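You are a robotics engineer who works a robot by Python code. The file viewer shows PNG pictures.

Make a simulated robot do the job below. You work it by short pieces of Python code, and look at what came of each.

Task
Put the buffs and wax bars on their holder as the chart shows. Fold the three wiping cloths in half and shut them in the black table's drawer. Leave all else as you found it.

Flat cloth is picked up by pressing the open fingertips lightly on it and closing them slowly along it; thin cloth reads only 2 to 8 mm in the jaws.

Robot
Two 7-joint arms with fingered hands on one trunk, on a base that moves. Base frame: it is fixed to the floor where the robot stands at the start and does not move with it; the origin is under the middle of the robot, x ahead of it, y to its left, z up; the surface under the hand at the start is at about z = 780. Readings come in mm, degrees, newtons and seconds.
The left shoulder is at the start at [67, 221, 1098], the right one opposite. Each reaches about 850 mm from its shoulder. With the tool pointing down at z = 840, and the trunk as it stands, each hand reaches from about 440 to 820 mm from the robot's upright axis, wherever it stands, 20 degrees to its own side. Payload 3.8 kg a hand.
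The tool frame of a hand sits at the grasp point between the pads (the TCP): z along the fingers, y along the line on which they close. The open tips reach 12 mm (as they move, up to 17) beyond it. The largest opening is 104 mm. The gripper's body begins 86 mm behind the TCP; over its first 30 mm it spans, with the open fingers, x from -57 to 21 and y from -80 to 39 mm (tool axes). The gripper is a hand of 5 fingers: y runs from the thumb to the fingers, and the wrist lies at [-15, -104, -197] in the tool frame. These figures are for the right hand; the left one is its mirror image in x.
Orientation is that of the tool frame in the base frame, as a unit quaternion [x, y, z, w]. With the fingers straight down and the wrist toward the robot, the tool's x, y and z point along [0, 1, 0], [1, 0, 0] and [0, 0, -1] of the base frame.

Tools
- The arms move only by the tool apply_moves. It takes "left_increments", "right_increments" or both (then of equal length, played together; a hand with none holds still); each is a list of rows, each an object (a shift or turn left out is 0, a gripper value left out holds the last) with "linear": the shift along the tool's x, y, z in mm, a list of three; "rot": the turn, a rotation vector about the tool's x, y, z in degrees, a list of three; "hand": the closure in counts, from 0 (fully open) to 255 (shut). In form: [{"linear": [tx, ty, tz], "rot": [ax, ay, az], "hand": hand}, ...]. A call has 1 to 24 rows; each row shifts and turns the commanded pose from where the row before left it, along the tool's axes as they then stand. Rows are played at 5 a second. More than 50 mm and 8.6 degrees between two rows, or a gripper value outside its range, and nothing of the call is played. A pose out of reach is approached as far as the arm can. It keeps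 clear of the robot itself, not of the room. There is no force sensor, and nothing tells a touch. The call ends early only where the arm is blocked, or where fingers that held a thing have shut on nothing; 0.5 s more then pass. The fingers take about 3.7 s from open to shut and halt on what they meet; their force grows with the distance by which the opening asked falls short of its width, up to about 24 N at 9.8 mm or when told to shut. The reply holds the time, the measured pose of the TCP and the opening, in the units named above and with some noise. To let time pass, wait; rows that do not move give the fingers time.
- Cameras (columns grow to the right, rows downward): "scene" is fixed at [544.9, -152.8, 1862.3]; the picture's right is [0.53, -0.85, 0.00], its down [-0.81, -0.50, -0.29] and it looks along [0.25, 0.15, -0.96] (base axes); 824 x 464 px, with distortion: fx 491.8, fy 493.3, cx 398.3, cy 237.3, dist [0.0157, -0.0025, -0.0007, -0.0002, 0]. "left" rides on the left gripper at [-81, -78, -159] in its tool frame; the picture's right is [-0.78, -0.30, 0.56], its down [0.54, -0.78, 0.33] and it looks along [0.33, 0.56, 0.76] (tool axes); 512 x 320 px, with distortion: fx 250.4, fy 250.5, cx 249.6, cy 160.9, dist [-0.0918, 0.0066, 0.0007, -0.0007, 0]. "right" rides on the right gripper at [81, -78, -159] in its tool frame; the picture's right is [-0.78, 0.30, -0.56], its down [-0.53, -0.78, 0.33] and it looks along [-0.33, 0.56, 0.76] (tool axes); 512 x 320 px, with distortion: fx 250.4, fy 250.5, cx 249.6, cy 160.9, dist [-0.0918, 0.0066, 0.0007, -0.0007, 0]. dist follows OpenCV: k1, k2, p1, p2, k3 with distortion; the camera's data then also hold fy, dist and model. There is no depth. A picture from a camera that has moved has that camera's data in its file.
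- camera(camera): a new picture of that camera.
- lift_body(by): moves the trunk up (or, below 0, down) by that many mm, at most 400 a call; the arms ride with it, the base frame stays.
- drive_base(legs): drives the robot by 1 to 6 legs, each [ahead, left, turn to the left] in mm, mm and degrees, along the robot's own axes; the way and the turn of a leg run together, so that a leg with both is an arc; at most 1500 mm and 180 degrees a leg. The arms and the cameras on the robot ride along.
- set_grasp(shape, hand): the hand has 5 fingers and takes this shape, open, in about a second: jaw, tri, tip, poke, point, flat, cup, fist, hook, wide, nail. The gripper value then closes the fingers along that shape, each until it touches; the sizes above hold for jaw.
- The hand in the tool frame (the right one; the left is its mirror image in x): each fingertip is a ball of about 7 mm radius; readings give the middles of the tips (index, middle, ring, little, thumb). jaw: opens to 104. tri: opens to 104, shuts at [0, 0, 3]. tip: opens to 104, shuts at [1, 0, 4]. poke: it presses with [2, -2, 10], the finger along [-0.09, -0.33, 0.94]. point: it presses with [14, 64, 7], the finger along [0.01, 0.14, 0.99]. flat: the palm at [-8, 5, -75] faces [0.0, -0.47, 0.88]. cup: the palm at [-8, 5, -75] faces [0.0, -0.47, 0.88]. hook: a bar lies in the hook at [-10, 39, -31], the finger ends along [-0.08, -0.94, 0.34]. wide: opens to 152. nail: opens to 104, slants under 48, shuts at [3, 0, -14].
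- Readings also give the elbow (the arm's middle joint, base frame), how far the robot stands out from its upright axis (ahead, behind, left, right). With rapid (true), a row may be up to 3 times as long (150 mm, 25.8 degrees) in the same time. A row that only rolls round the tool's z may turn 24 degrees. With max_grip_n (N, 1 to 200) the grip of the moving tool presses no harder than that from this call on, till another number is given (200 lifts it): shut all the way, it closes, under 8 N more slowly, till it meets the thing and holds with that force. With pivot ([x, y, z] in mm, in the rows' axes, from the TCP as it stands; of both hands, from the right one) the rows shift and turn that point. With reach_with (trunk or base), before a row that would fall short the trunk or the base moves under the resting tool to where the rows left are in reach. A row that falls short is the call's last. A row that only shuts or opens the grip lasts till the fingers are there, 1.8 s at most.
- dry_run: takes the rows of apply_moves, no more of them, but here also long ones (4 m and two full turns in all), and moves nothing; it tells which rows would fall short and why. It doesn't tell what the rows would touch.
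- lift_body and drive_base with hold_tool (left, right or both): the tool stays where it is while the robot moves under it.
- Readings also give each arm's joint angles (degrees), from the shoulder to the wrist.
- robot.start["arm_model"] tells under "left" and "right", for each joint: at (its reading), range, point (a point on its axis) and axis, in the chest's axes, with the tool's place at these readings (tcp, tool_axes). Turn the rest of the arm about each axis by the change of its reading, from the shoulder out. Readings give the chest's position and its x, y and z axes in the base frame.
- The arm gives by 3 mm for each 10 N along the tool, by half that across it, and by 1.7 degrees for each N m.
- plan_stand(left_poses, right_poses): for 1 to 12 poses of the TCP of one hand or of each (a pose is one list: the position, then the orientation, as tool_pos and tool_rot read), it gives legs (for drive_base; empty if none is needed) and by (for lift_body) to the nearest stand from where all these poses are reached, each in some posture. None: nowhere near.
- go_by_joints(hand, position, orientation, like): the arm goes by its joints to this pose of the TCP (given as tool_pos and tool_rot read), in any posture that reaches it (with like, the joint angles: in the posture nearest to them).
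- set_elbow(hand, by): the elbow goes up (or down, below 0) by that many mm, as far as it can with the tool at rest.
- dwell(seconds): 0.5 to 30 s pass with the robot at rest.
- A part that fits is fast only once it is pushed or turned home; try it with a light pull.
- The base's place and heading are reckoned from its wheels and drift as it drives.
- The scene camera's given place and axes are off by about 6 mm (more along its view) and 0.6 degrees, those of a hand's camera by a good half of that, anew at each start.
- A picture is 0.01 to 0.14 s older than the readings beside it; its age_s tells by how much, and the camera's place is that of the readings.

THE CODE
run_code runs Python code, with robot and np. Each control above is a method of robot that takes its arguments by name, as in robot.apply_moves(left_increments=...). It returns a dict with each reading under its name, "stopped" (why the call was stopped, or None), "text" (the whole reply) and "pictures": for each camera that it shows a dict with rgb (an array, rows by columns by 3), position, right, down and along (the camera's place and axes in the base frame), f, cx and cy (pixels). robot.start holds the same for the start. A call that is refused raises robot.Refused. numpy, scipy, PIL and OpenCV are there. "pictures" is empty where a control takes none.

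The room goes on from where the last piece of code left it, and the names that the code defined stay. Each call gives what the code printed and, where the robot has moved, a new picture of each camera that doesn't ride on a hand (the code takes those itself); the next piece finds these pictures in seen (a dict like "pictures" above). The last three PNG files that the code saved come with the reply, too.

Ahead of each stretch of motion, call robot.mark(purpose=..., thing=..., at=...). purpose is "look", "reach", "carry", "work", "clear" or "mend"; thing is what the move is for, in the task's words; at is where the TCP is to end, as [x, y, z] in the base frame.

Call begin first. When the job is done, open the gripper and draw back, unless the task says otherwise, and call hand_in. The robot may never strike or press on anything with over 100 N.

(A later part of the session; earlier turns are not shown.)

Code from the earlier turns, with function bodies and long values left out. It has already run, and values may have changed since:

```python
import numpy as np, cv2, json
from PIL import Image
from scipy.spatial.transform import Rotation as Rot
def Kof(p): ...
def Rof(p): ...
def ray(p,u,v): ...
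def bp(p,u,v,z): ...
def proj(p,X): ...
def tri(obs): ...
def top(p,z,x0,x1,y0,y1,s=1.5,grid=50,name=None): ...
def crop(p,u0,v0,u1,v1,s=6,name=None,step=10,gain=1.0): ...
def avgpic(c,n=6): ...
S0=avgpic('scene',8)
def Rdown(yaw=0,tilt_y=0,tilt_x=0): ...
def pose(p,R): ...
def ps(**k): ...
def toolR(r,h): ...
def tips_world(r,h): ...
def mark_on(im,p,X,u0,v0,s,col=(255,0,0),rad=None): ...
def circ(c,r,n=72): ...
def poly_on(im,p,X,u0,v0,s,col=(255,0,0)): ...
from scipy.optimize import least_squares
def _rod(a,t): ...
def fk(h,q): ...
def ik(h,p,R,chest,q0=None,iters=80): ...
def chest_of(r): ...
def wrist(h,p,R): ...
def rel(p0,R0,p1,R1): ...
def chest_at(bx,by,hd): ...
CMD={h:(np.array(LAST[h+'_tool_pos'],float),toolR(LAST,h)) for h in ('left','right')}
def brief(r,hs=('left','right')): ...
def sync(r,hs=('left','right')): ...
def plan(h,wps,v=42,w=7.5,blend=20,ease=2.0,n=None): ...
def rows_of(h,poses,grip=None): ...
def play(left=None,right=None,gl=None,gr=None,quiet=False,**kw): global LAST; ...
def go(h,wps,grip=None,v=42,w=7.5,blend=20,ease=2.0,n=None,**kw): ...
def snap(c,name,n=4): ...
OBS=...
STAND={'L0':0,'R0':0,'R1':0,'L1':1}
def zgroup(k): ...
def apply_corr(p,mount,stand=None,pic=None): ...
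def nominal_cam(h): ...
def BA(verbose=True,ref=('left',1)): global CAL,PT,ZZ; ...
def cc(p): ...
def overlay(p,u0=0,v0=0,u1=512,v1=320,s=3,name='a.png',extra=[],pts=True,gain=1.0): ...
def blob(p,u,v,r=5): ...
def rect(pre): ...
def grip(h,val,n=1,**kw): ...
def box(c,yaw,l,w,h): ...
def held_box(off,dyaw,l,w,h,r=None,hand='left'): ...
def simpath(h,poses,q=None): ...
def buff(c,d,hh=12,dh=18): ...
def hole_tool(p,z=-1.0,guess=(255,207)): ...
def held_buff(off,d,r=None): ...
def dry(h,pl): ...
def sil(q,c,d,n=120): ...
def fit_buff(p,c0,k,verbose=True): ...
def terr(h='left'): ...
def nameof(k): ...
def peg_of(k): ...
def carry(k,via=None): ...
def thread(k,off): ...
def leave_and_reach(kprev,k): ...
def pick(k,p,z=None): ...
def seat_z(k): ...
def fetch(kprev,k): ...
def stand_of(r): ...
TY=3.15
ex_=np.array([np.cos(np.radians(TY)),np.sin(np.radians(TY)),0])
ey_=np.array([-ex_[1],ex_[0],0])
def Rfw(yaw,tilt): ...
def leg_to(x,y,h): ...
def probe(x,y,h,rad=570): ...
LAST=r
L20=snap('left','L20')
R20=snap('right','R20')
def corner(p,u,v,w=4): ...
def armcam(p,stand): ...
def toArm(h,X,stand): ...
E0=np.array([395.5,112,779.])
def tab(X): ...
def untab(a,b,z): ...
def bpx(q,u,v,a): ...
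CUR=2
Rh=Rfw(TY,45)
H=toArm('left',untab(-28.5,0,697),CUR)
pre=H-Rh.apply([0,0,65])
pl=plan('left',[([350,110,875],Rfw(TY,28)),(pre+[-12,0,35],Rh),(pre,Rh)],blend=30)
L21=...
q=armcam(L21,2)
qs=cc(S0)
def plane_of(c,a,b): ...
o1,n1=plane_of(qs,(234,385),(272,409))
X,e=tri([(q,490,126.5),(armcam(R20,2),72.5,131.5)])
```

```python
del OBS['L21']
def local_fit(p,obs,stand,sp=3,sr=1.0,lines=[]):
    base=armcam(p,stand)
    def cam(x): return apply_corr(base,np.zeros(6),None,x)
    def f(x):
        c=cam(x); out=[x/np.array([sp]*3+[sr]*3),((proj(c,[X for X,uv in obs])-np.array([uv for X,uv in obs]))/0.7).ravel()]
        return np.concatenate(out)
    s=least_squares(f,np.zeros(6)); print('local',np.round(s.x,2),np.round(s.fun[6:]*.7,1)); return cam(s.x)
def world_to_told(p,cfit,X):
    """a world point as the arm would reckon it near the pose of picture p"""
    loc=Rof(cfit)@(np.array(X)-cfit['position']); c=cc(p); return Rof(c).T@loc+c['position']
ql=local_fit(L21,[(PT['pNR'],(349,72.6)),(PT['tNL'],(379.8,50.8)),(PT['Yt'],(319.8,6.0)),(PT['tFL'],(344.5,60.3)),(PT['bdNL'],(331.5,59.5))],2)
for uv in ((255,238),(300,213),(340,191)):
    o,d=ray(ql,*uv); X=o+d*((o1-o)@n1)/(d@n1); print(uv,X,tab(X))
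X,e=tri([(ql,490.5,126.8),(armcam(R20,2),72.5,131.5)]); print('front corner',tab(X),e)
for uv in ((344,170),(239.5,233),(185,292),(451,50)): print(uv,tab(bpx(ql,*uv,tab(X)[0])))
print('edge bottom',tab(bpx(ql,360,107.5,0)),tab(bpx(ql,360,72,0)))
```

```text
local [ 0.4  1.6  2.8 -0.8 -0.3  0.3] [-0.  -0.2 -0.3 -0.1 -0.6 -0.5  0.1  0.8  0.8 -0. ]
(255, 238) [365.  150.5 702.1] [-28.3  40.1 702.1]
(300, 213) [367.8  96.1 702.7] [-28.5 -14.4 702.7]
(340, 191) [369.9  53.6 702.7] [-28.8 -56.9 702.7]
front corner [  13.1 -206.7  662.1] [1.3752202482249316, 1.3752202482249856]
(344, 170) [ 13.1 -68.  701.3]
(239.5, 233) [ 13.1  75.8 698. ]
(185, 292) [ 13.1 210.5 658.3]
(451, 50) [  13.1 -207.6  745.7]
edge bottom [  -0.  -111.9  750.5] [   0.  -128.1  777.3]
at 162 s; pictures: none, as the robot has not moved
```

```python
Hb=world_to_told(L21,ql,untab(-28.5,0,702.3)); print(Hb)
G=Hb-Rh.apply([0,-2,-2])
r=go('left',[(G,Rh)],grip=168,v=22,ease=1.5)
L22=snap('left','L22')
r=grip('left',255,max_grip_n=20); print(r['left_fingertips'])
L23=snap('left','L23')
a=overlay(L22,190,130,340,290,5,None,pts=False); b=overlay(L23,190,130,340,290,5,None,pts=False); Image.fromarray(np.hstack([a,b])).save('a.png')
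```

```text
[367.2 105.4 699.5]
t=163.3 stopped=None
 left pos [370.  104.6 699.5] err [ 0.  -0.9  0. ] rot err [ 0. -0.  0.] gap 35.7 elbow [-97.0, 293.0, 868.9] q [14.4, 42.5, -44.3, 104.1, -61.4, -41.7, 102.1]
t=166.2 stopped=None
 left pos [370.  104.3 699. ] err [ 0.  -1.2 -0.5] rot err [ 0.   0.1 -0.2] gap 6.3 elbow [-97.0, 293.1, 870.0] q [14.3, 42.6, -44.3, 104.2, -61.3, -41.5, 102.2]
[[-7.8, 9.2, 2.9], [10.7, 8.7, 3.4], [24.9, -6.4, -64.7], [37.0, -5.9, -69.9], [-0.2, -10.9, 2.9]]
at 166 s; pictures: scene, a.png
```

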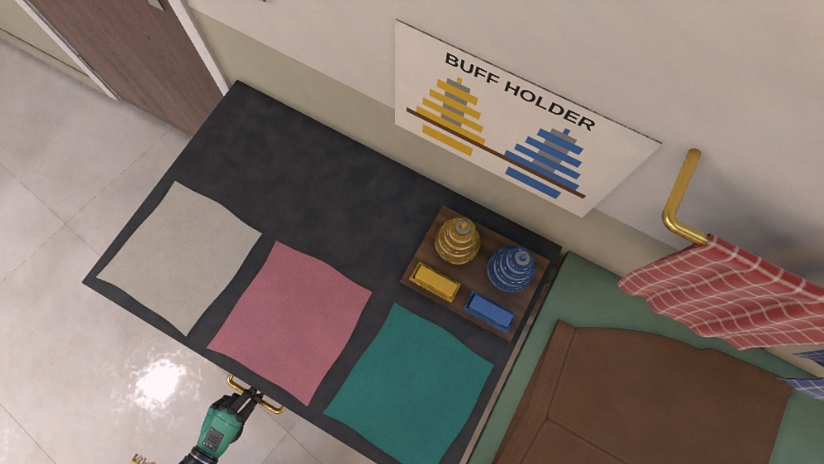

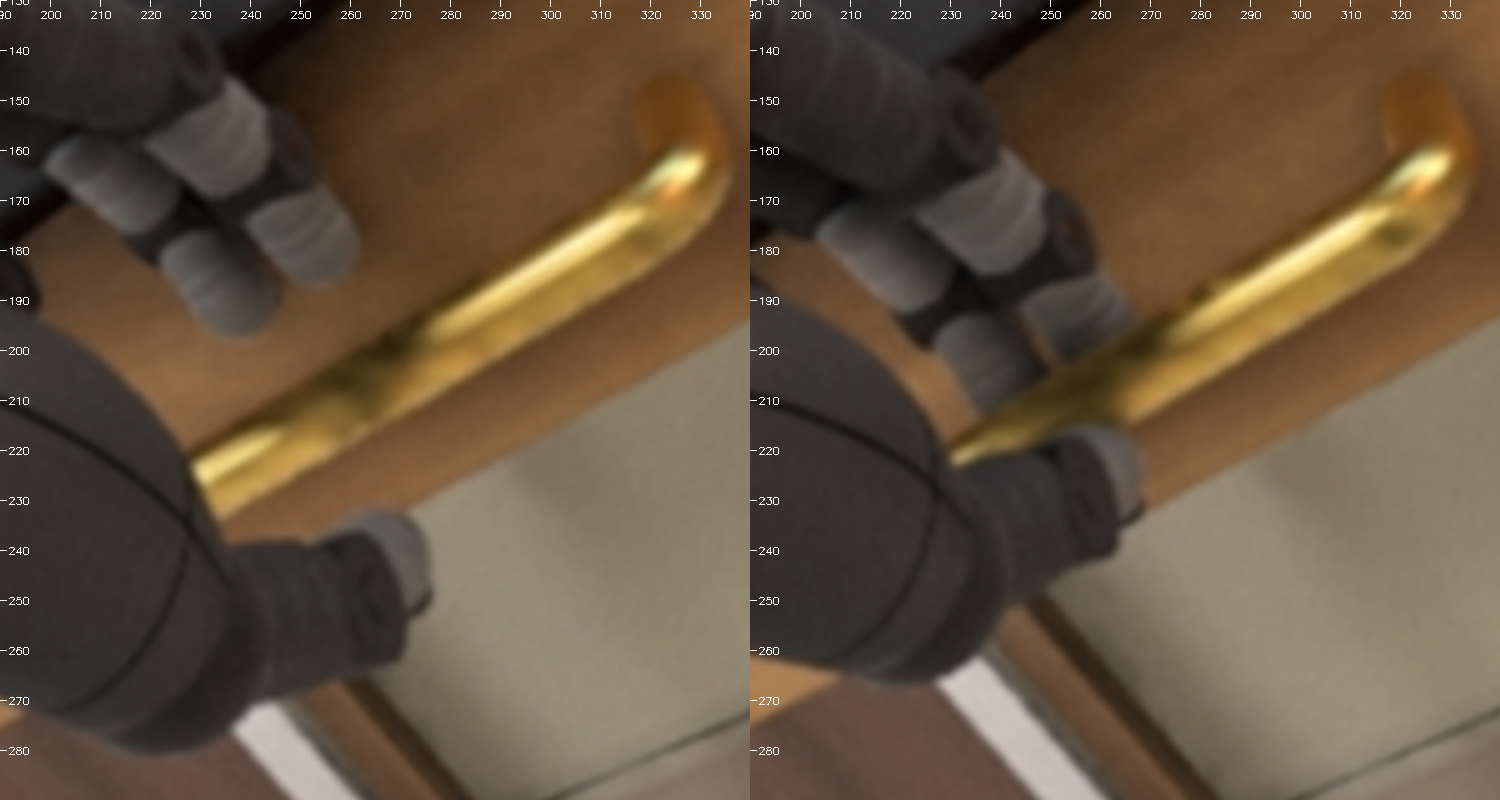

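```python
full=plan('left',[(G-ex_*290,Rh)],v=20); simpath('left',full); print(dry('left',full))
pl=plan('left',[(G-ex_*190,Rh)],v=17,ease=3)
if dry('left',pl):
    robot.mark(purpose='work',thing="black table's drawer",at=[float(x) for x in G-ex_*260])
    r=play(left=pl); print(r['left_fingertips'])
    L24=snap('left','L24'); R24=snap('right','R24'); overlay(L24,name='a.png',pts=False,s=2); overlay(R24,name='b.png',pts=False,s=2)
```

```text
sim: min elbow z 871 max err 0.1 q [-24.3  61.8 -54.9 126.6 -94.9 -73.5 119.8] elbow [-212.4  347.8  958. ]
True
t=169.6 stopped=None
 left pos [180.2  95.5 700.3] err [-0.1  0.4  0.8] rot err [-0.1 -0.   0.2] gap 5.3 elbow [-185.3, 341.0, 930.1] q [-12.3, 58.1, -49.0, 125.0, -81.0, -62.0, 113.9]
[[-9.3, 7.6, 2.8], [6.4, 8.5, 3.9], [25.3, -3.6, -66.2], [37.0, -5.9, -69.9], [-0.8, -11.8, 3.8]]
at 170 s; pictures: scene, a.png, b.png
```

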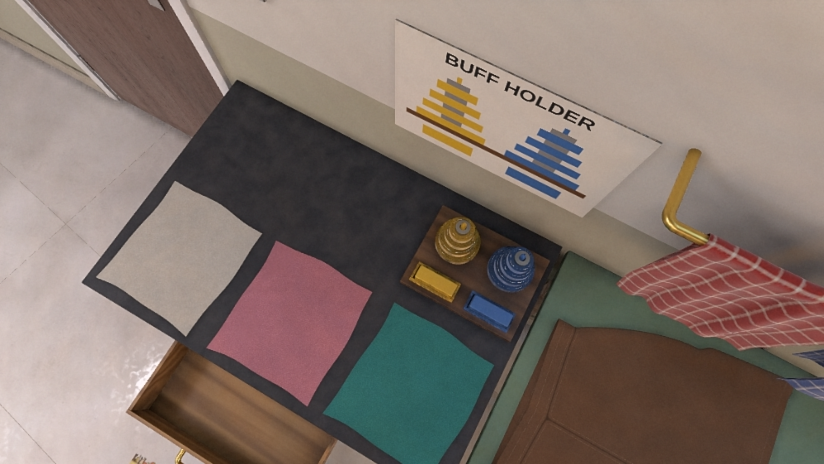

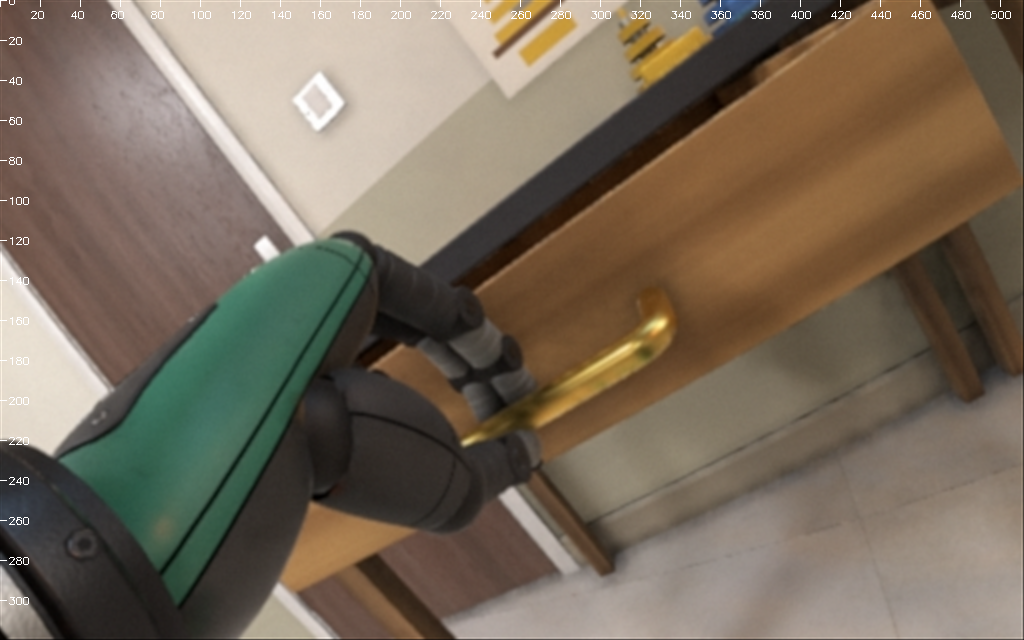

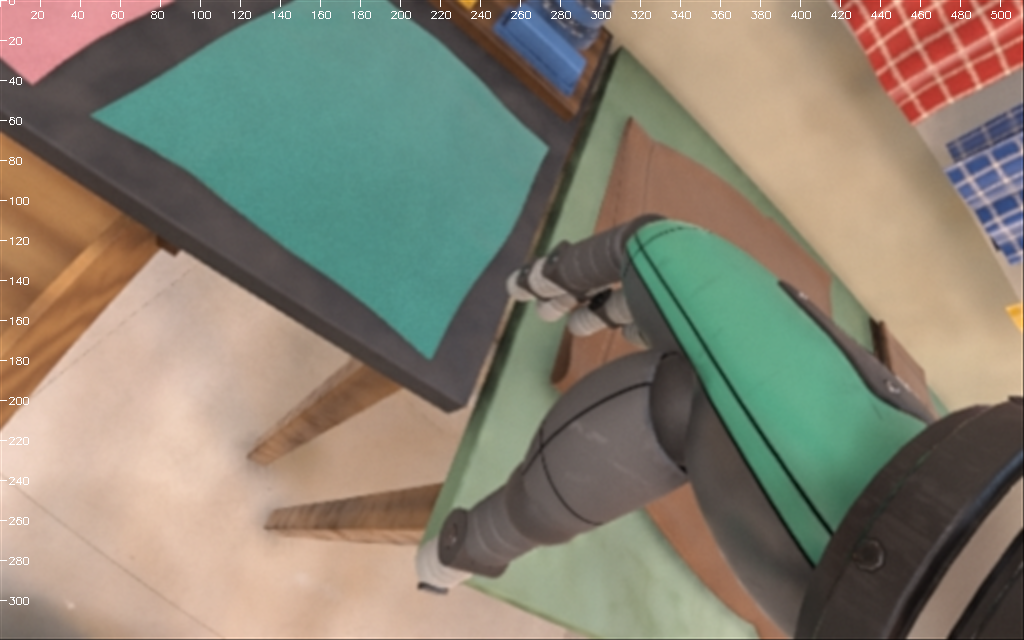

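```python
for s in (228,264):
    r=go('left',[(G-ex_*s,Rh)],v=10,ease=1); print(r['left_fingertips'])
    if r['stopped'] or np.linalg.norm(terr())>2.2 or r['left_finger_gap']>8 or r['left_finger_gap']<3.5: break
L25=snap('left','L25'); S5=snap('scene','S5'); overlay(L25,name='a.png',pts=False,s=2); crop(S5,80,320,360,464,5,'b.png')
```

```text
t=171.0 stopped=None
 left pos [141.7  92.5 700.5] err [-0.6 -0.5  1. ] rot err [ 0.   0.2 -0.1] gap 6.0 elbow [-196.0, 344.9, 943.0] q [-17.1, 60.2, -51.1, 126.6, -86.2, -66.3, 116.2]
[[-8.6, 9.5, 2.9], [10.9, 7.7, 3.6], [25.3, -3.6, -66.2], [37.0, -5.9, -69.9], [-0.8, -11.8, 3.8]]
t=172.5 stopped=None
 left pos [105.9  90.1 700.8] err [-0.5 -0.9  1.3] rot err [ 0.1 -0.  -0.1] gap 6.2 elbow [-205.0, 348.0, 952.1] q [-21.3, 61.5, -53.4, 127.2, -91.3, -70.5, 118.1]
[[-7.9, 8.7, 5.1], [10.7, 9.2, 3.7], [25.3, -3.6, -66.2], [37.0, -5.9, -69.9], [0.4, -11.9, 2.7]]
at 172 s; pictures: scene, a.png, b.png
```

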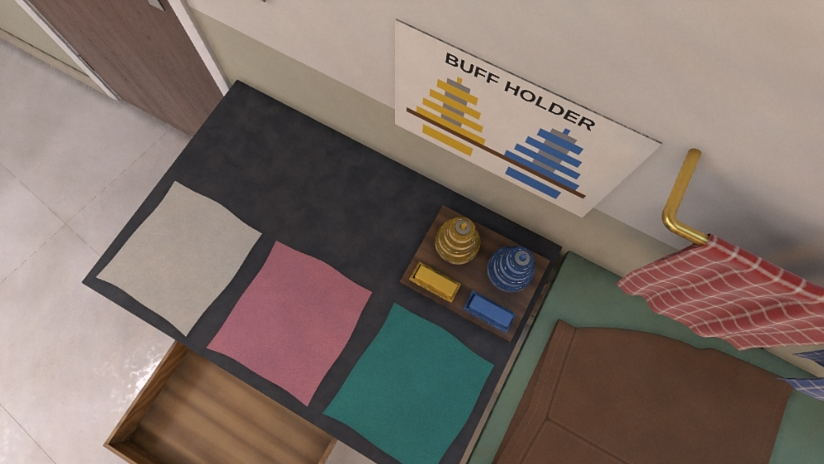

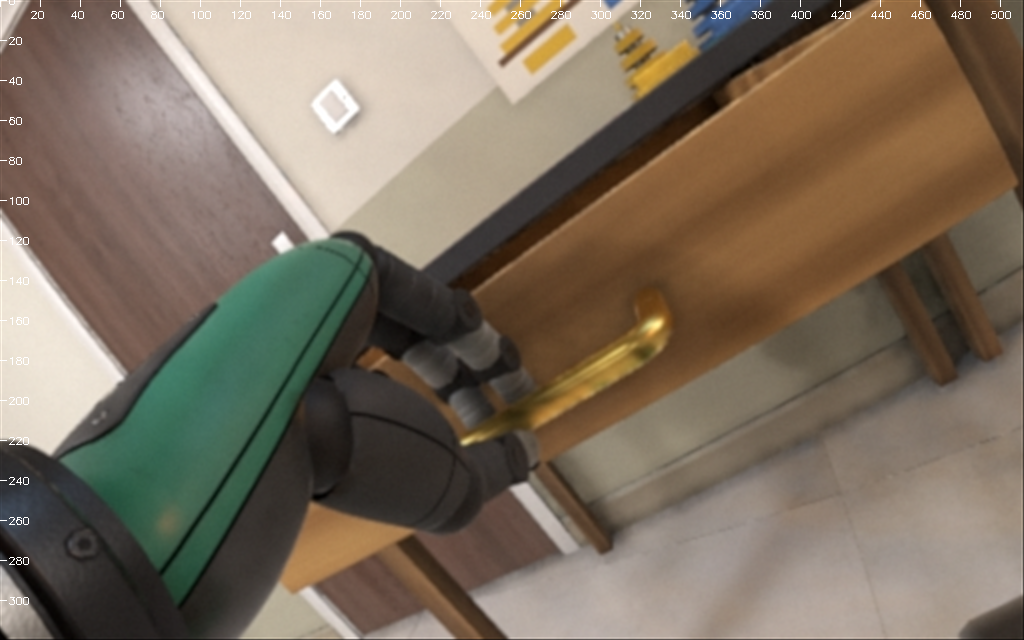

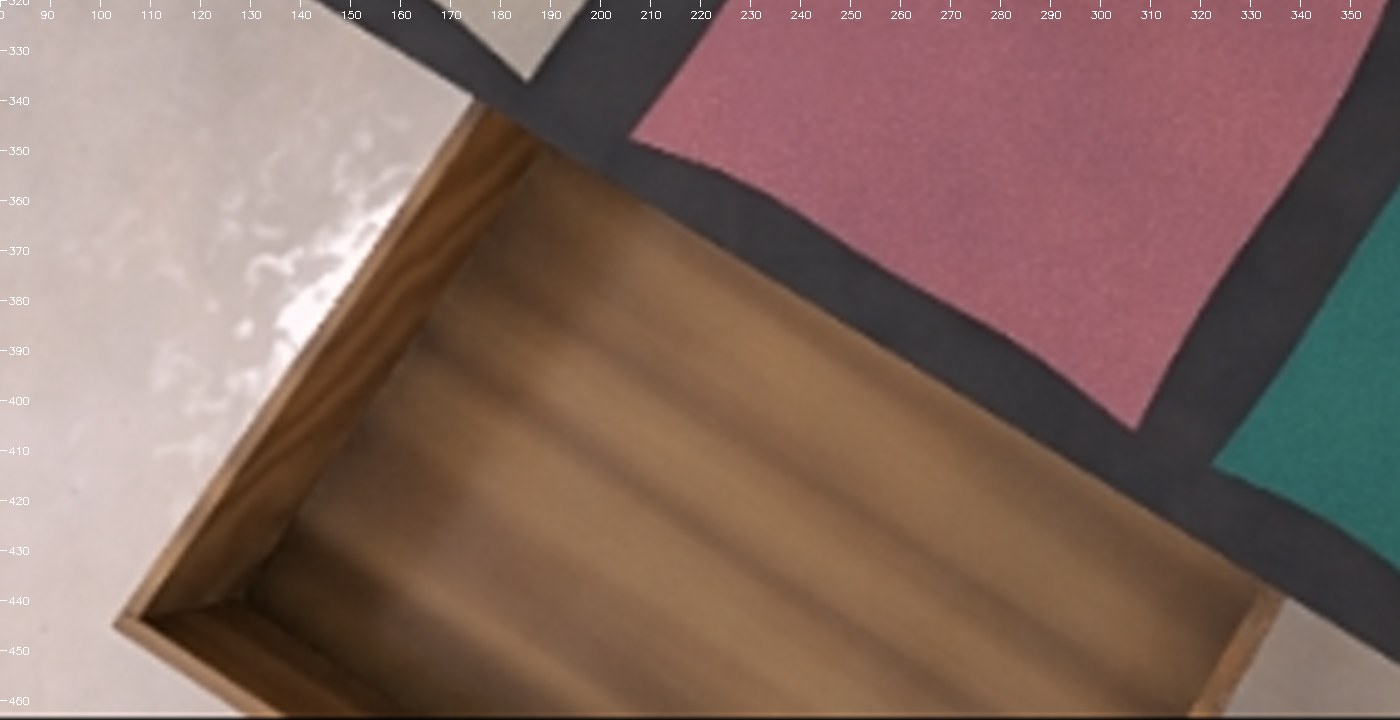

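```python
qs=cc(S5)
for nm,uv in (('outer',(102.3,444.5)),('inner',(108.5,443.3)),('lin',(178,342)),('rin',(333,438)),('rout',(337,440))): print(nm,tab(bp(qs,*uv,747)))
for z in (655,665,675): print(z,tab(bp(qs,128.5,439.5,z)),tab(bp(qs,187,351,z)))
CL={}
for c in 'tpw':
    P4={k:PT[c+k] for k in('FL','FR','NL','NR')}; CL[c]=P4
    print(c,{k:tab(v) for k,v in P4.items()})
top(qs,780.7,380,740,-330,580,1.7,name='a.png')
```

```text
outer [-250.7  207.8  747. ]
inner [-242.7  198.2  747. ]
lin [ -7.6 198.9 747. ]
rin [  -7.4 -201.6  747. ]
rout [  -6.6 -210.9  747. ]
655 [-246.6  203.1  655. ] [-26.2 206.4 655. ]
665 [-243.4  199.2  665. ] [-24.8 202.5 665. ]
675 [-240.2  195.3  675. ] [-23.4 198.6 675. ]
t {'FL': array([ 299.2, -174.4,  780.7]), 'FR': array([ 286.5, -424.6,  780.7]), 'NL': array([  26.8, -158.7,  780.7]), 'NR': array([  15. , -409. ,  780.7])}
p {'FL': array([289.4, 130.5, 780.7]), 'FR': array([ 294.7, -121.1,  780.7]), 'NL': array([ 16.2, 127.1, 780.7]), 'NR': array([  22.5, -123.9,  780.7])}
w {'FL': array([294.8, 418.8, 780.7]), 'FR': array([287.9, 166.8, 780.7]), 'NL': array([ 21.6, 429.5, 780.7]), 'NR': array([ 16.2, 179. , 780.7])}
at 172 s; pictures: a.png
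```

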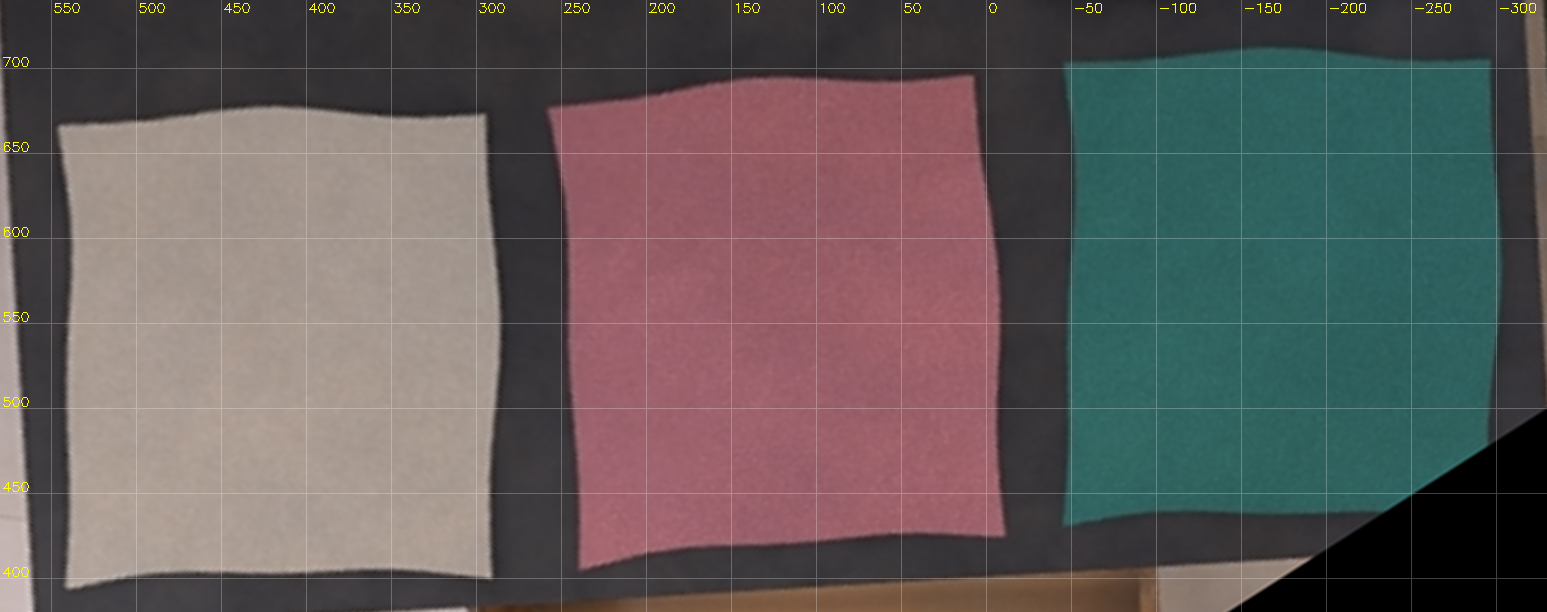

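```python
r=go('left',[(G-ex_*290,Rh)],v=9,ease=1); print(r['left_fingertips'])
S6=snap('scene','S6'); crop(S6,60,320,360,464,4,'b.png')
def cloth_grasp(c,inset=28,toe=15):
    P4=CL[c]; mL=(P4['FL']+P4['NL'])/2; mR=(P4['FR']+P4['NR'])/2; v=(mL-mR)/np.linalg.norm(mL-mR); yaw=float(np.degrees(np.arctan2(-v[0],v[1]))); f=np.array([v[1],-v[0],0])
    sh=-4*v+1.5*f     # the edges bow a little to the right at their middles
    return {'left':(mL-v*inset+sh,Rfw(yaw-toe,1)),'right':(mR+v*inset+sh,Rfw(yaw+toe,1))},yaw
GR,cy=cloth_grasp('t'); print(GR['left'][0],GR['right'][0],cy)
gl=toArm('left',GR['left'][0],CUR); gr=toArm('right',GR['right'][0],CUR)
p=CMD['left'][0]
plL=plan('left',[(p-Rh.apply([0,0,28]),Rh),(p+[-15,0,125],Rfw(TY,42)),([330,40,885],Rfw(-5,20)),([gl[0]-15,gl[1],865],GR['left'][1]),([gl[0],gl[1],825],GR['left'][1])],blend=22)
simpath('left',plL); print(len(plL),dry('left',plL))
plR=plan('right',[([gr[0]-25,gr[1],870],GR['right'][1]),([gr[0],gr[1],825],GR['right'][1])],blend=22,n=len(plL))
simpath('right',plR)
print(robot.dry_run(left_increments=rows_of('left',plL),right_increments=rows_of('right',plR))['text'])
```

```text
STOPPED clock: 174.3
left_tool_pos: [79.8, 89.2, 700.0]
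left_tool_rot: [0.635, 0.671, 0.278, 0.263]
left_finger_gap: 0.0
left_shape: tri
left_fingertips: [[-9.7, 4.5, 3.6], [9.1, 3.7, 3.3], [24.5, -7.0, -56.9], [35.6, -7.8, -63.1], [0.1, -1.5, 1.4]]
left_joint angles: [-24.1, 61.9, -55.2, 126.9, -94.8, -73.6, 119.4]
left_elbow: [-211.9, 348.8, 958.1]
right_tool_pos: [357.8, -293.5, 919.5]
right_tool_rot: [0.682, 0.731, 0.001, 0.0]
right_finger_gap: 103.7
right_shape: jaw
right_fingertips: [[5.6, 57.0, 3.1], [-11.0, 58.9, 3.4], [-28.9, 58.5, 0.4], [-42.8, 56.4, -19.0], [0.1, -59.6, 2.4]]
right_joint angles: [47.9, 49.4, -25.3, 125.4, 43.2, -95.9, 42.3]
right_elbow: [72.0, -535.0, 952.0]
left joints allow a turn about the tool's z of: [100.0, -30.0]
trunk travel left (down, up): [-180.0, 277.0]
robot x, y, heading: [-166.5, -115.6, 3.9]
stands out: [590.0, 370.0, 540.0, 510.0]
chest position: [-138.6, -114.6, 1104.2]
chest axes: [[0.9773, 0.0718, -0.1995], [-0.0732, 0.9973, 0.0], [0.199, 0.0146, 0.9799]]
stopped in row 4 (left hand): the held thing left the tool; the commanded pose is now the measured one
t=174.3 stopped=stopped in row 4 (left hand): the held thing left the tool; the commanded pose is now the measured one
 left pos [ 79.8  89.2 700. ] err [-0.6 -0.4  0.5] rot err [ 0. -0.  0.] gap 0.0 elbow [-211.9, 348.8, 958.1] q [-24.1, 61.9, -55.2, 126.9, -94.8, -73.6, 119.4]
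[[-9.7, 4.5, 3.6], [9.1, 3.7, 3.3], [24.5, -7.0, -56.9], [35.6, -7.8, -63.1], [0.1, -1.5, 1.4]]
[569.1 -77.3 780.7] [ 570.3 -271.9  780.7] 0.3550060642179103
 sim: min elbow z 820 max err 93.8 q [  91.4  -15.5  -12.9    5.  -161.    48.9  169. ] elbow [ 169.8   45.2 1075.9]
DRY: left hand would fall short: row 4, 5, 6, 7, 8, 9, 10, 11, 12, 13, 14, 15, 16, 17 (row 4: joint 4 at its end (1 is at the shoulder); short by 40.0 mm and 1.0 degrees; another posture of the arm reaches the last pose; with reach_with the robot looks for a place from which the rows are in reach)
left fingertips at the last pose, as now bent (base frame): [[572.0, -91.0, 822.0], [576.0, -74.0, 822.0], [568.0, -55.0, 882.0], [570.0, -44.0, 888.0], [568.0, -81.0, 824.0]]
19 False
 sim: min elbow z 949 max err 0.3 q [ 67.4  25.3 -37.8  64.   40.7 -65.9   7.9] elbow [ 161.8 -423.1  963.5]
left hand would fall short: row 4, 5, 6, 7, 8, 9, 10, 11, 12, 13, 14, 15, 16, 17 (row 4: joint 4 at its end (1 is at the shoulder); short by 40.0 mm and 1.0 degrees; another posture of the arm reaches the last pose; with reach_with the robot looks for a place from which the rows are in reach)
left fingertips at the last pose, as now bent (base frame): [[572.0, -91.0, 822.0], [576.0, -74.0, 822.0], [568.0, -55.0, 882.0], [570.0, -44.0, 888.0], [568.0, -81.0, 824.0]]
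right fingertips at the last pose, as now bent (base frame): [[622.0, -253.0, 824.0], [628.0, -269.0, 823.0], [632.0, -286.0, 827.0], [634.0, -301.0, 846.0], [511.0, -290.0, 823.0]]
at 174 s; pictures: scene, b.png
```

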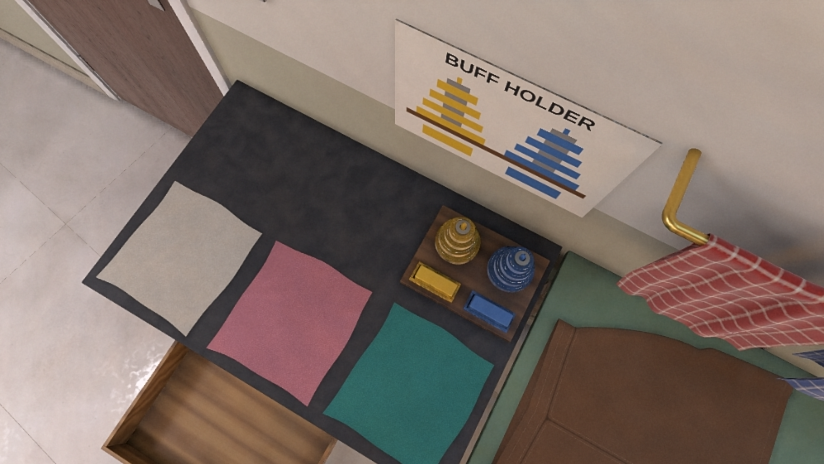

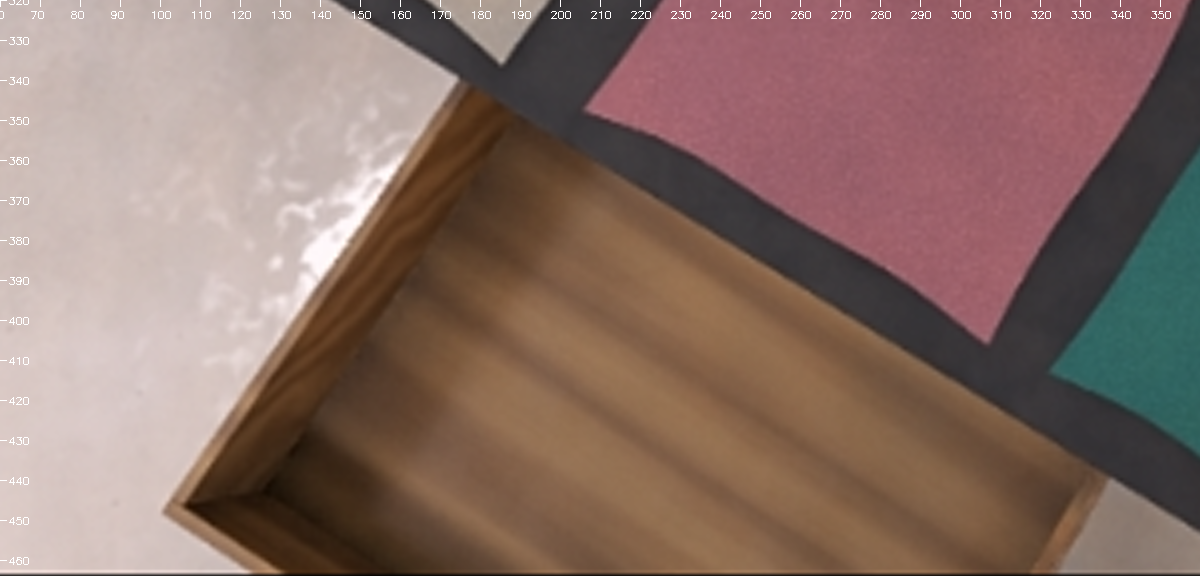

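```python
L26=snap('left','L26'); overlay(L26,170,100,400,300,4,'a.png',pts=False)
qs=cc(S6); print(tab(bp(qs,106.8,445.7,747)),tab(bp(qs,100.6,447.2,747)))
p=CMD['left'][0]
plL=plan('left',[(p+[-2,0,78],Rh),([165,84,803],Rfw(TY,40)),([330,40,868],Rfw(-5,20)),([gl[0]-15,gl[1],865],GR['left'][1]),([gl[0],gl[1],825],GR['left'][1])],blend=16,v=36)
print([tuple(int(x) for x in np.round(p_)) for p_,R in plL])
simpath('left',plL); print(len(plL),dry('left',plL))
plR=plan('right',[([gr[0]-25,gr[1],870],GR['right'][1]),([gr[0],gr[1],825],GR['right'][1])],blend=22,n=len(plL))
print(robot.dry_run(left_increments=rows_of('left',plL),right_increments=rows_of('right',plR))['text'])
```

```text
[-248.   198.3  747. ] [-256.4  207.5  747. ]
[(80, 89, 709), (79, 89, 735), (79, 89, 769), (102, 88, 785), (135, 86, 794), (168, 83, 804), (199, 75, 816), (229, 67, 828), (260, 59, 841), (291, 50, 853), (322, 42, 865), (352, 28, 868), (383, 12, 867), (413, -4, 867), (443, -21, 866), (473, -37, 866), (503, -53, 866), (533, -69, 865), (558, -81, 856), (567, -81, 833), (570, -81, 825)]
 sim: min elbow z 878 max err 41.7 q [ 79.2  -6.1 -41.4  35.5  29.1 -58.9  10.8] elbow [ 162.1   78.3 1007.7]
DRY: left hand would fall short: row 4, 5, 6, 7, 8, 9, 10, 11, 12, 13, 14, 15, 16, 17, 18, 19 (row 4: joint 4 at its end (1 is at the shoulder); short by 11.0 mm and 1.0 degrees; another posture of the arm reaches the last pose; with reach_with the robot looks for a place from which the rows are in reach)
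left fingertips at the last pose, as now bent (base frame): [[573.0, -91.0, 821.0], [576.0, -74.0, 821.0], [569.0, -55.0, 882.0], [570.0, -44.0, 888.0], [568.0, -81.0, 824.0]]
21 False
left hand would fall short: row 4, 5, 6, 7, 8, 9, 10, 11, 12, 13, 14, 15, 16, 17, 18, 19 (row 4: joint 4 at its end (1 is at the shoulder); short by 11.0 mm and 1.0 degrees; another posture of the arm reaches the last pose; with reach_with the robot looks for a place from which the rows are in reach)
left fingertips at the last pose, as now bent (base frame): [[573.0, -91.0, 821.0], [576.0, -74.0, 821.0], [569.0, -55.0, 882.0], [570.0, -44.0, 888.0], [568.0, -81.0, 824.0]]
right fingertips at the last pose, as now bent (base frame): [[622.0, -253.0, 824.0], [628.0, -269.0, 823.0], [632.0, -285.0, 827.0], [634.0, -300.0, 846.0], [511.0, -290.0, 823.0]]
at 174 s; pictures: scene, a.png
```

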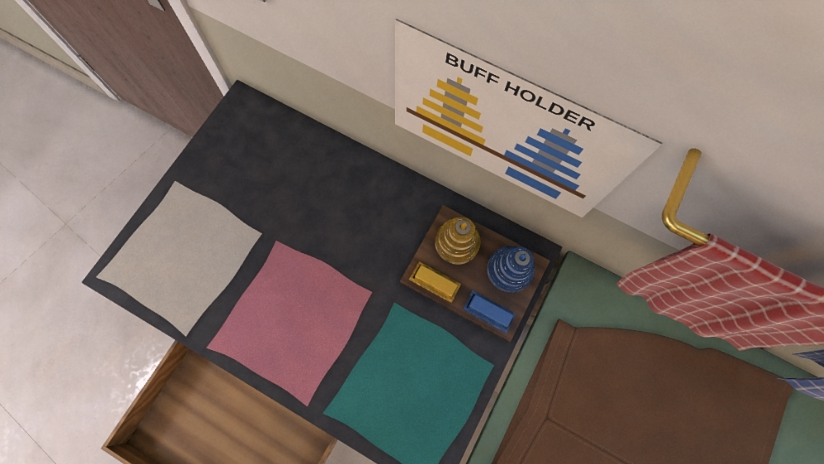

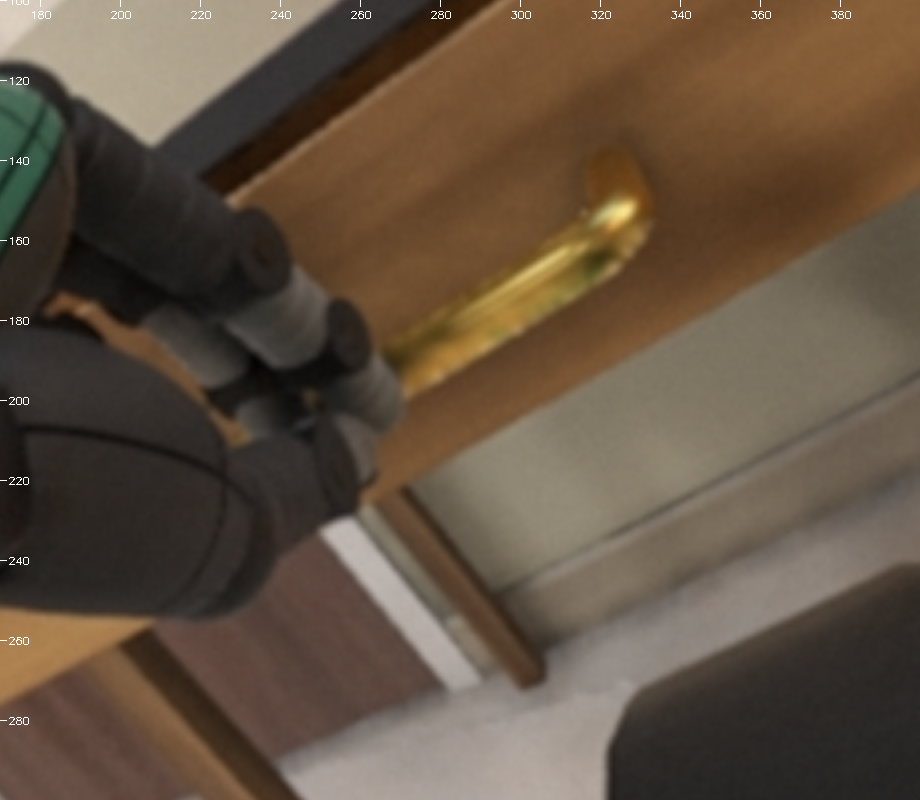

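```python
p=CMD['left'][0]
plL=plan('left',[(p+[-3,3,78],Rfw(TY,56)),([170,92,790],Rfw(TY,50)),([340,50,860],Rfw(-5,22)),([gl[0]-20,gl[1]+5,862],GR['left'][1]),([gl[0],gl[1],825],GR['left'][1])],blend=16,v=38)
print([tuple(int(x) for x in np.round(p_)) for p_,R in plL])
q=LAST['left_joint angles']
for p_,R in plL:
    q,e,el=ik('left',p_,R,chest_of(LAST),q); print(q,round(e,1),el)
plR=plan('right',[([gr[0]-25,gr[1],870],GR['right'][1]),([gr[0],gr[1],825],GR['right'][1])],blend=22,n=len(plL))
print(robot.dry_run(left_increments=rows_of('left',plL),right_increments=rows_of('right',plR))['text'])
```

```text
[(79, 90, 709), (78, 91, 737), (78, 92, 772), (107, 92, 782), (143, 92, 787), (178, 90, 793), (210, 82, 807), (243, 74, 820), (275, 66, 833), (308, 58, 847), (340, 49, 859), (371, 31, 860), (402, 13, 861), (433, -6, 861), (464, -24, 861), (494, -43, 861), (525, -61, 862), (553, -77, 855), (566, -80, 832), (570, -81, 825)]
[-24.5  62.6 -55.2 127.8 -96.  -74.7 119.5] 0.1 [-212.   350.4  960.5]
[-25.8  64.7 -55.3 130.5 -99.5 -77.9 119.4] 0.0 [-210.   355.9  969.3]
[ -27.1   67.3  -55.3  133.9 -103.6  -81.6  118.9] 0.0 [-206.   362.7  980.2]
[-24.6  68.3 -52.4 137.1 -97.5 -78.  116.3] 0.0 [-196.9  366.   980.9]
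[-20.7  68.1 -48.7 139.3 -88.4 -72.7 112.6] 0.0 [-187.5  366.7  976.3]
[-16.4  66.9 -44.5 141.  -77.7 -66.9 107.1] 1.4 [-178.8  365.2  968.5]
[-11.8  62.7 -39.7 141.  -65.7 -59.6  98.4] 14.0 [-173.   355.9  948.9]
[ -2.9  59.  -37.2 141.  -46.6 -55.6  84.9] 19.9 [-152.   347.7  930.1]
[  9.5  56.1 -35.9 141.  -21.2 -58.2  68.5] 13.8 [-115.2  342.1  918.5]
[ 21.4  53.5 -35.9 139.5  -2.4 -64.1  58.1] 0.0 [-76.8 336.5 915.6]
[ 32.6  47.9 -37.2 133.   10.5 -68.8  49.8] 0.3 [-33.8 319.8 909.9]
[ 40.7  41.1 -40.1 125.   15.3 -71.6  44.6] 0.1 [  3.7 295.6 904.5]
[ 47.5  34.7 -42.5 116.1  18.9 -73.2  40.4] 0.0 [ 37.9 270.4 906. ]
[ 53.7  28.6 -44.3 106.3  22.2 -73.9  36.4] 0.0 [ 69.2 244.2 913.5]
[ 59.7  22.4 -45.8  95.3  25.2 -73.8  32.4] 0.0 [ 97.6 216.3 926.4]
[ 65.6  15.9 -46.8  82.7  28.1 -72.7  28. ] 0.0 [123.3 185.7 944.9]
[ 72.1   8.6 -47.4  67.5  31.1 -70.5  22.8] 0.3 [145.8 150.2 970.4]
[ 78.4   0.7 -47.5  49.5  33.7 -65.8  16.8] 0.0 [ 161.2  110.9 1000.2]
[ 79.9  -3.1 -47.6  39.6  34.1 -60.1  13.9] 0.1 [ 163.3   91.8 1008. ]
[ 80.7  -4.6 -47.5  35.5  34.4 -57.9  12.7] 0.0 [ 164.1   83.9 1012.4]
left hand would fall short: row 7, 8, 9, 10, 11 (row 7: joint 4 at its end (1 is at the shoulder); short by 9.0 mm and 1.0 degrees; another posture of the arm reaches the last pose; with reach_with the robot looks for a place from which the rows are in reach)
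left fingertips at the last pose, as now bent (base frame): [[573.0, -91.0, 821.0], [576.0, -73.0, 821.0], [569.0, -55.0, 882.0], [571.0, -44.0, 888.0], [568.0, -81.0, 824.0]]
right fingertips at the last pose, as now bent (base frame): [[622.0, -253.0, 824.0], [628.0, -269.0, 823.0], [632.0, -285.0, 827.0], [634.0, -300.0, 846.0], [511.0, -290.0, 823.0]]
at 174 s; pictures: scene
```

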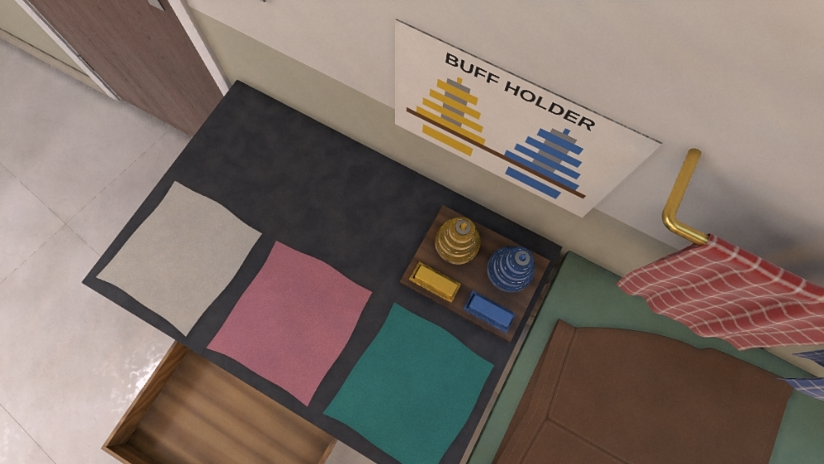

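```python
p=CMD['left'][0]
plL=plan('left',[(p+[-3,3,78],Rfw(TY,56)),([190,92,786],Rfw(TY,54)),([300,70,826],Rfw(0,46)),([440,0,865],Rfw(-8,18)),([gl[0]-20,gl[1]+5,858],GR['left'][1]),([gl[0],gl[1],825],GR['left'][1])],blend=16,v=38)
print([tuple(int(x) for x in np.round(p_)) for p_,R in plL]); simpath('left',plL)
plR=plan('right',[([gr[0]-25,gr[1],870],GR['right'][1]),([gr[0],gr[1],825],GR['right'][1])],blend=22,n=len(plL))
def dry2(a,b):
    idx=np.unique(np.round(np.linspace(0,len(a)-1,min(24,len(a)))).astype(int))
    t_=robot.dry_run(left_increments=rows_of('left',[a[i] for i in idx]),right_increments=rows_of('right',[b[i] for i in idx]))['text']
    ok=t_.startswith('every row is in reach')
    if not ok: print('DRY2',t_[:600])
    return ok
if dry2(plL,plR):
    robot.mark(purpose='reach',thing='teal wiping cloth',at=[float(gl[0]),float(gl[1]),790])
    r=robot.set_grasp(shape='tri',hand='right'); LAST=r
    OPEN=120
    r=play(left=plL,right=plR,gl=[None]*4+[OPEN]+[None]*(len(plL)-5),gr=OPEN,max_grip_n=200)
    print(r['left_fingertips'],r['right_fingertips'])
    L27=snap('left','L27'); R27=snap('right','R27'); overlay(L27,name='a.png'); overlay(R27,name='b.png')
```

```text
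[(79, 90, 710), (78, 91, 739), (80, 92, 774), (113, 92, 781), (151, 92, 783), (189, 92, 787), (224, 85, 798), (259, 78, 811), (294, 71, 824), (327, 56, 834), (360, 40, 843), (393, 23, 852), (426, 7, 861), (458, -13, 864), (489, -34, 862), (520, -56, 860), (550, -75, 855), (565, -80, 833), (570, -81, 825)]
 sim: min elbow z 896 max err 0.2 q [ 81.3  -4.1 -49.8  35.5  36.5 -57.5  13.4] elbow [ 164.8   85.9 1014.4]
t=179.6 stopped=None
 left pos [570.3 -81.6 825.6] err [ 0.3 -0.6  0.6] rot err [-0.2  0.  -0.1] gap 54.7 elbow [166.1, 89.2, 1018.0] q [82.1, -3.3, -53.1, 35.6, 39.6, -56.8, 14.1]
 right pos [ 568.6 -274.2  825.1] err [ 0.2 -0.   0.1] rot err [-0.1  0.1  0. ] gap 54.9 elbow [162.1, -421.0, 963.0] q [67.1, 24.9, -37.0, 63.9, 40.2, -66.2, 7.6]
[[-7.8, 33.6, 3.5], [8.9, 35.5, 3.8], [25.2, -7.2, -56.1], [37.3, -7.8, -62.9], [0.8, -35.8, 3.3]] [[8.8, 34.5, 3.9], [-8.8, 33.8, 4.3], [-25.1, -7.2, -55.7], [-36.6, -9.1, -62.2], [0.2, -36.1, 3.0]]
at 180 s; pictures: scene, a.png, b.png
```

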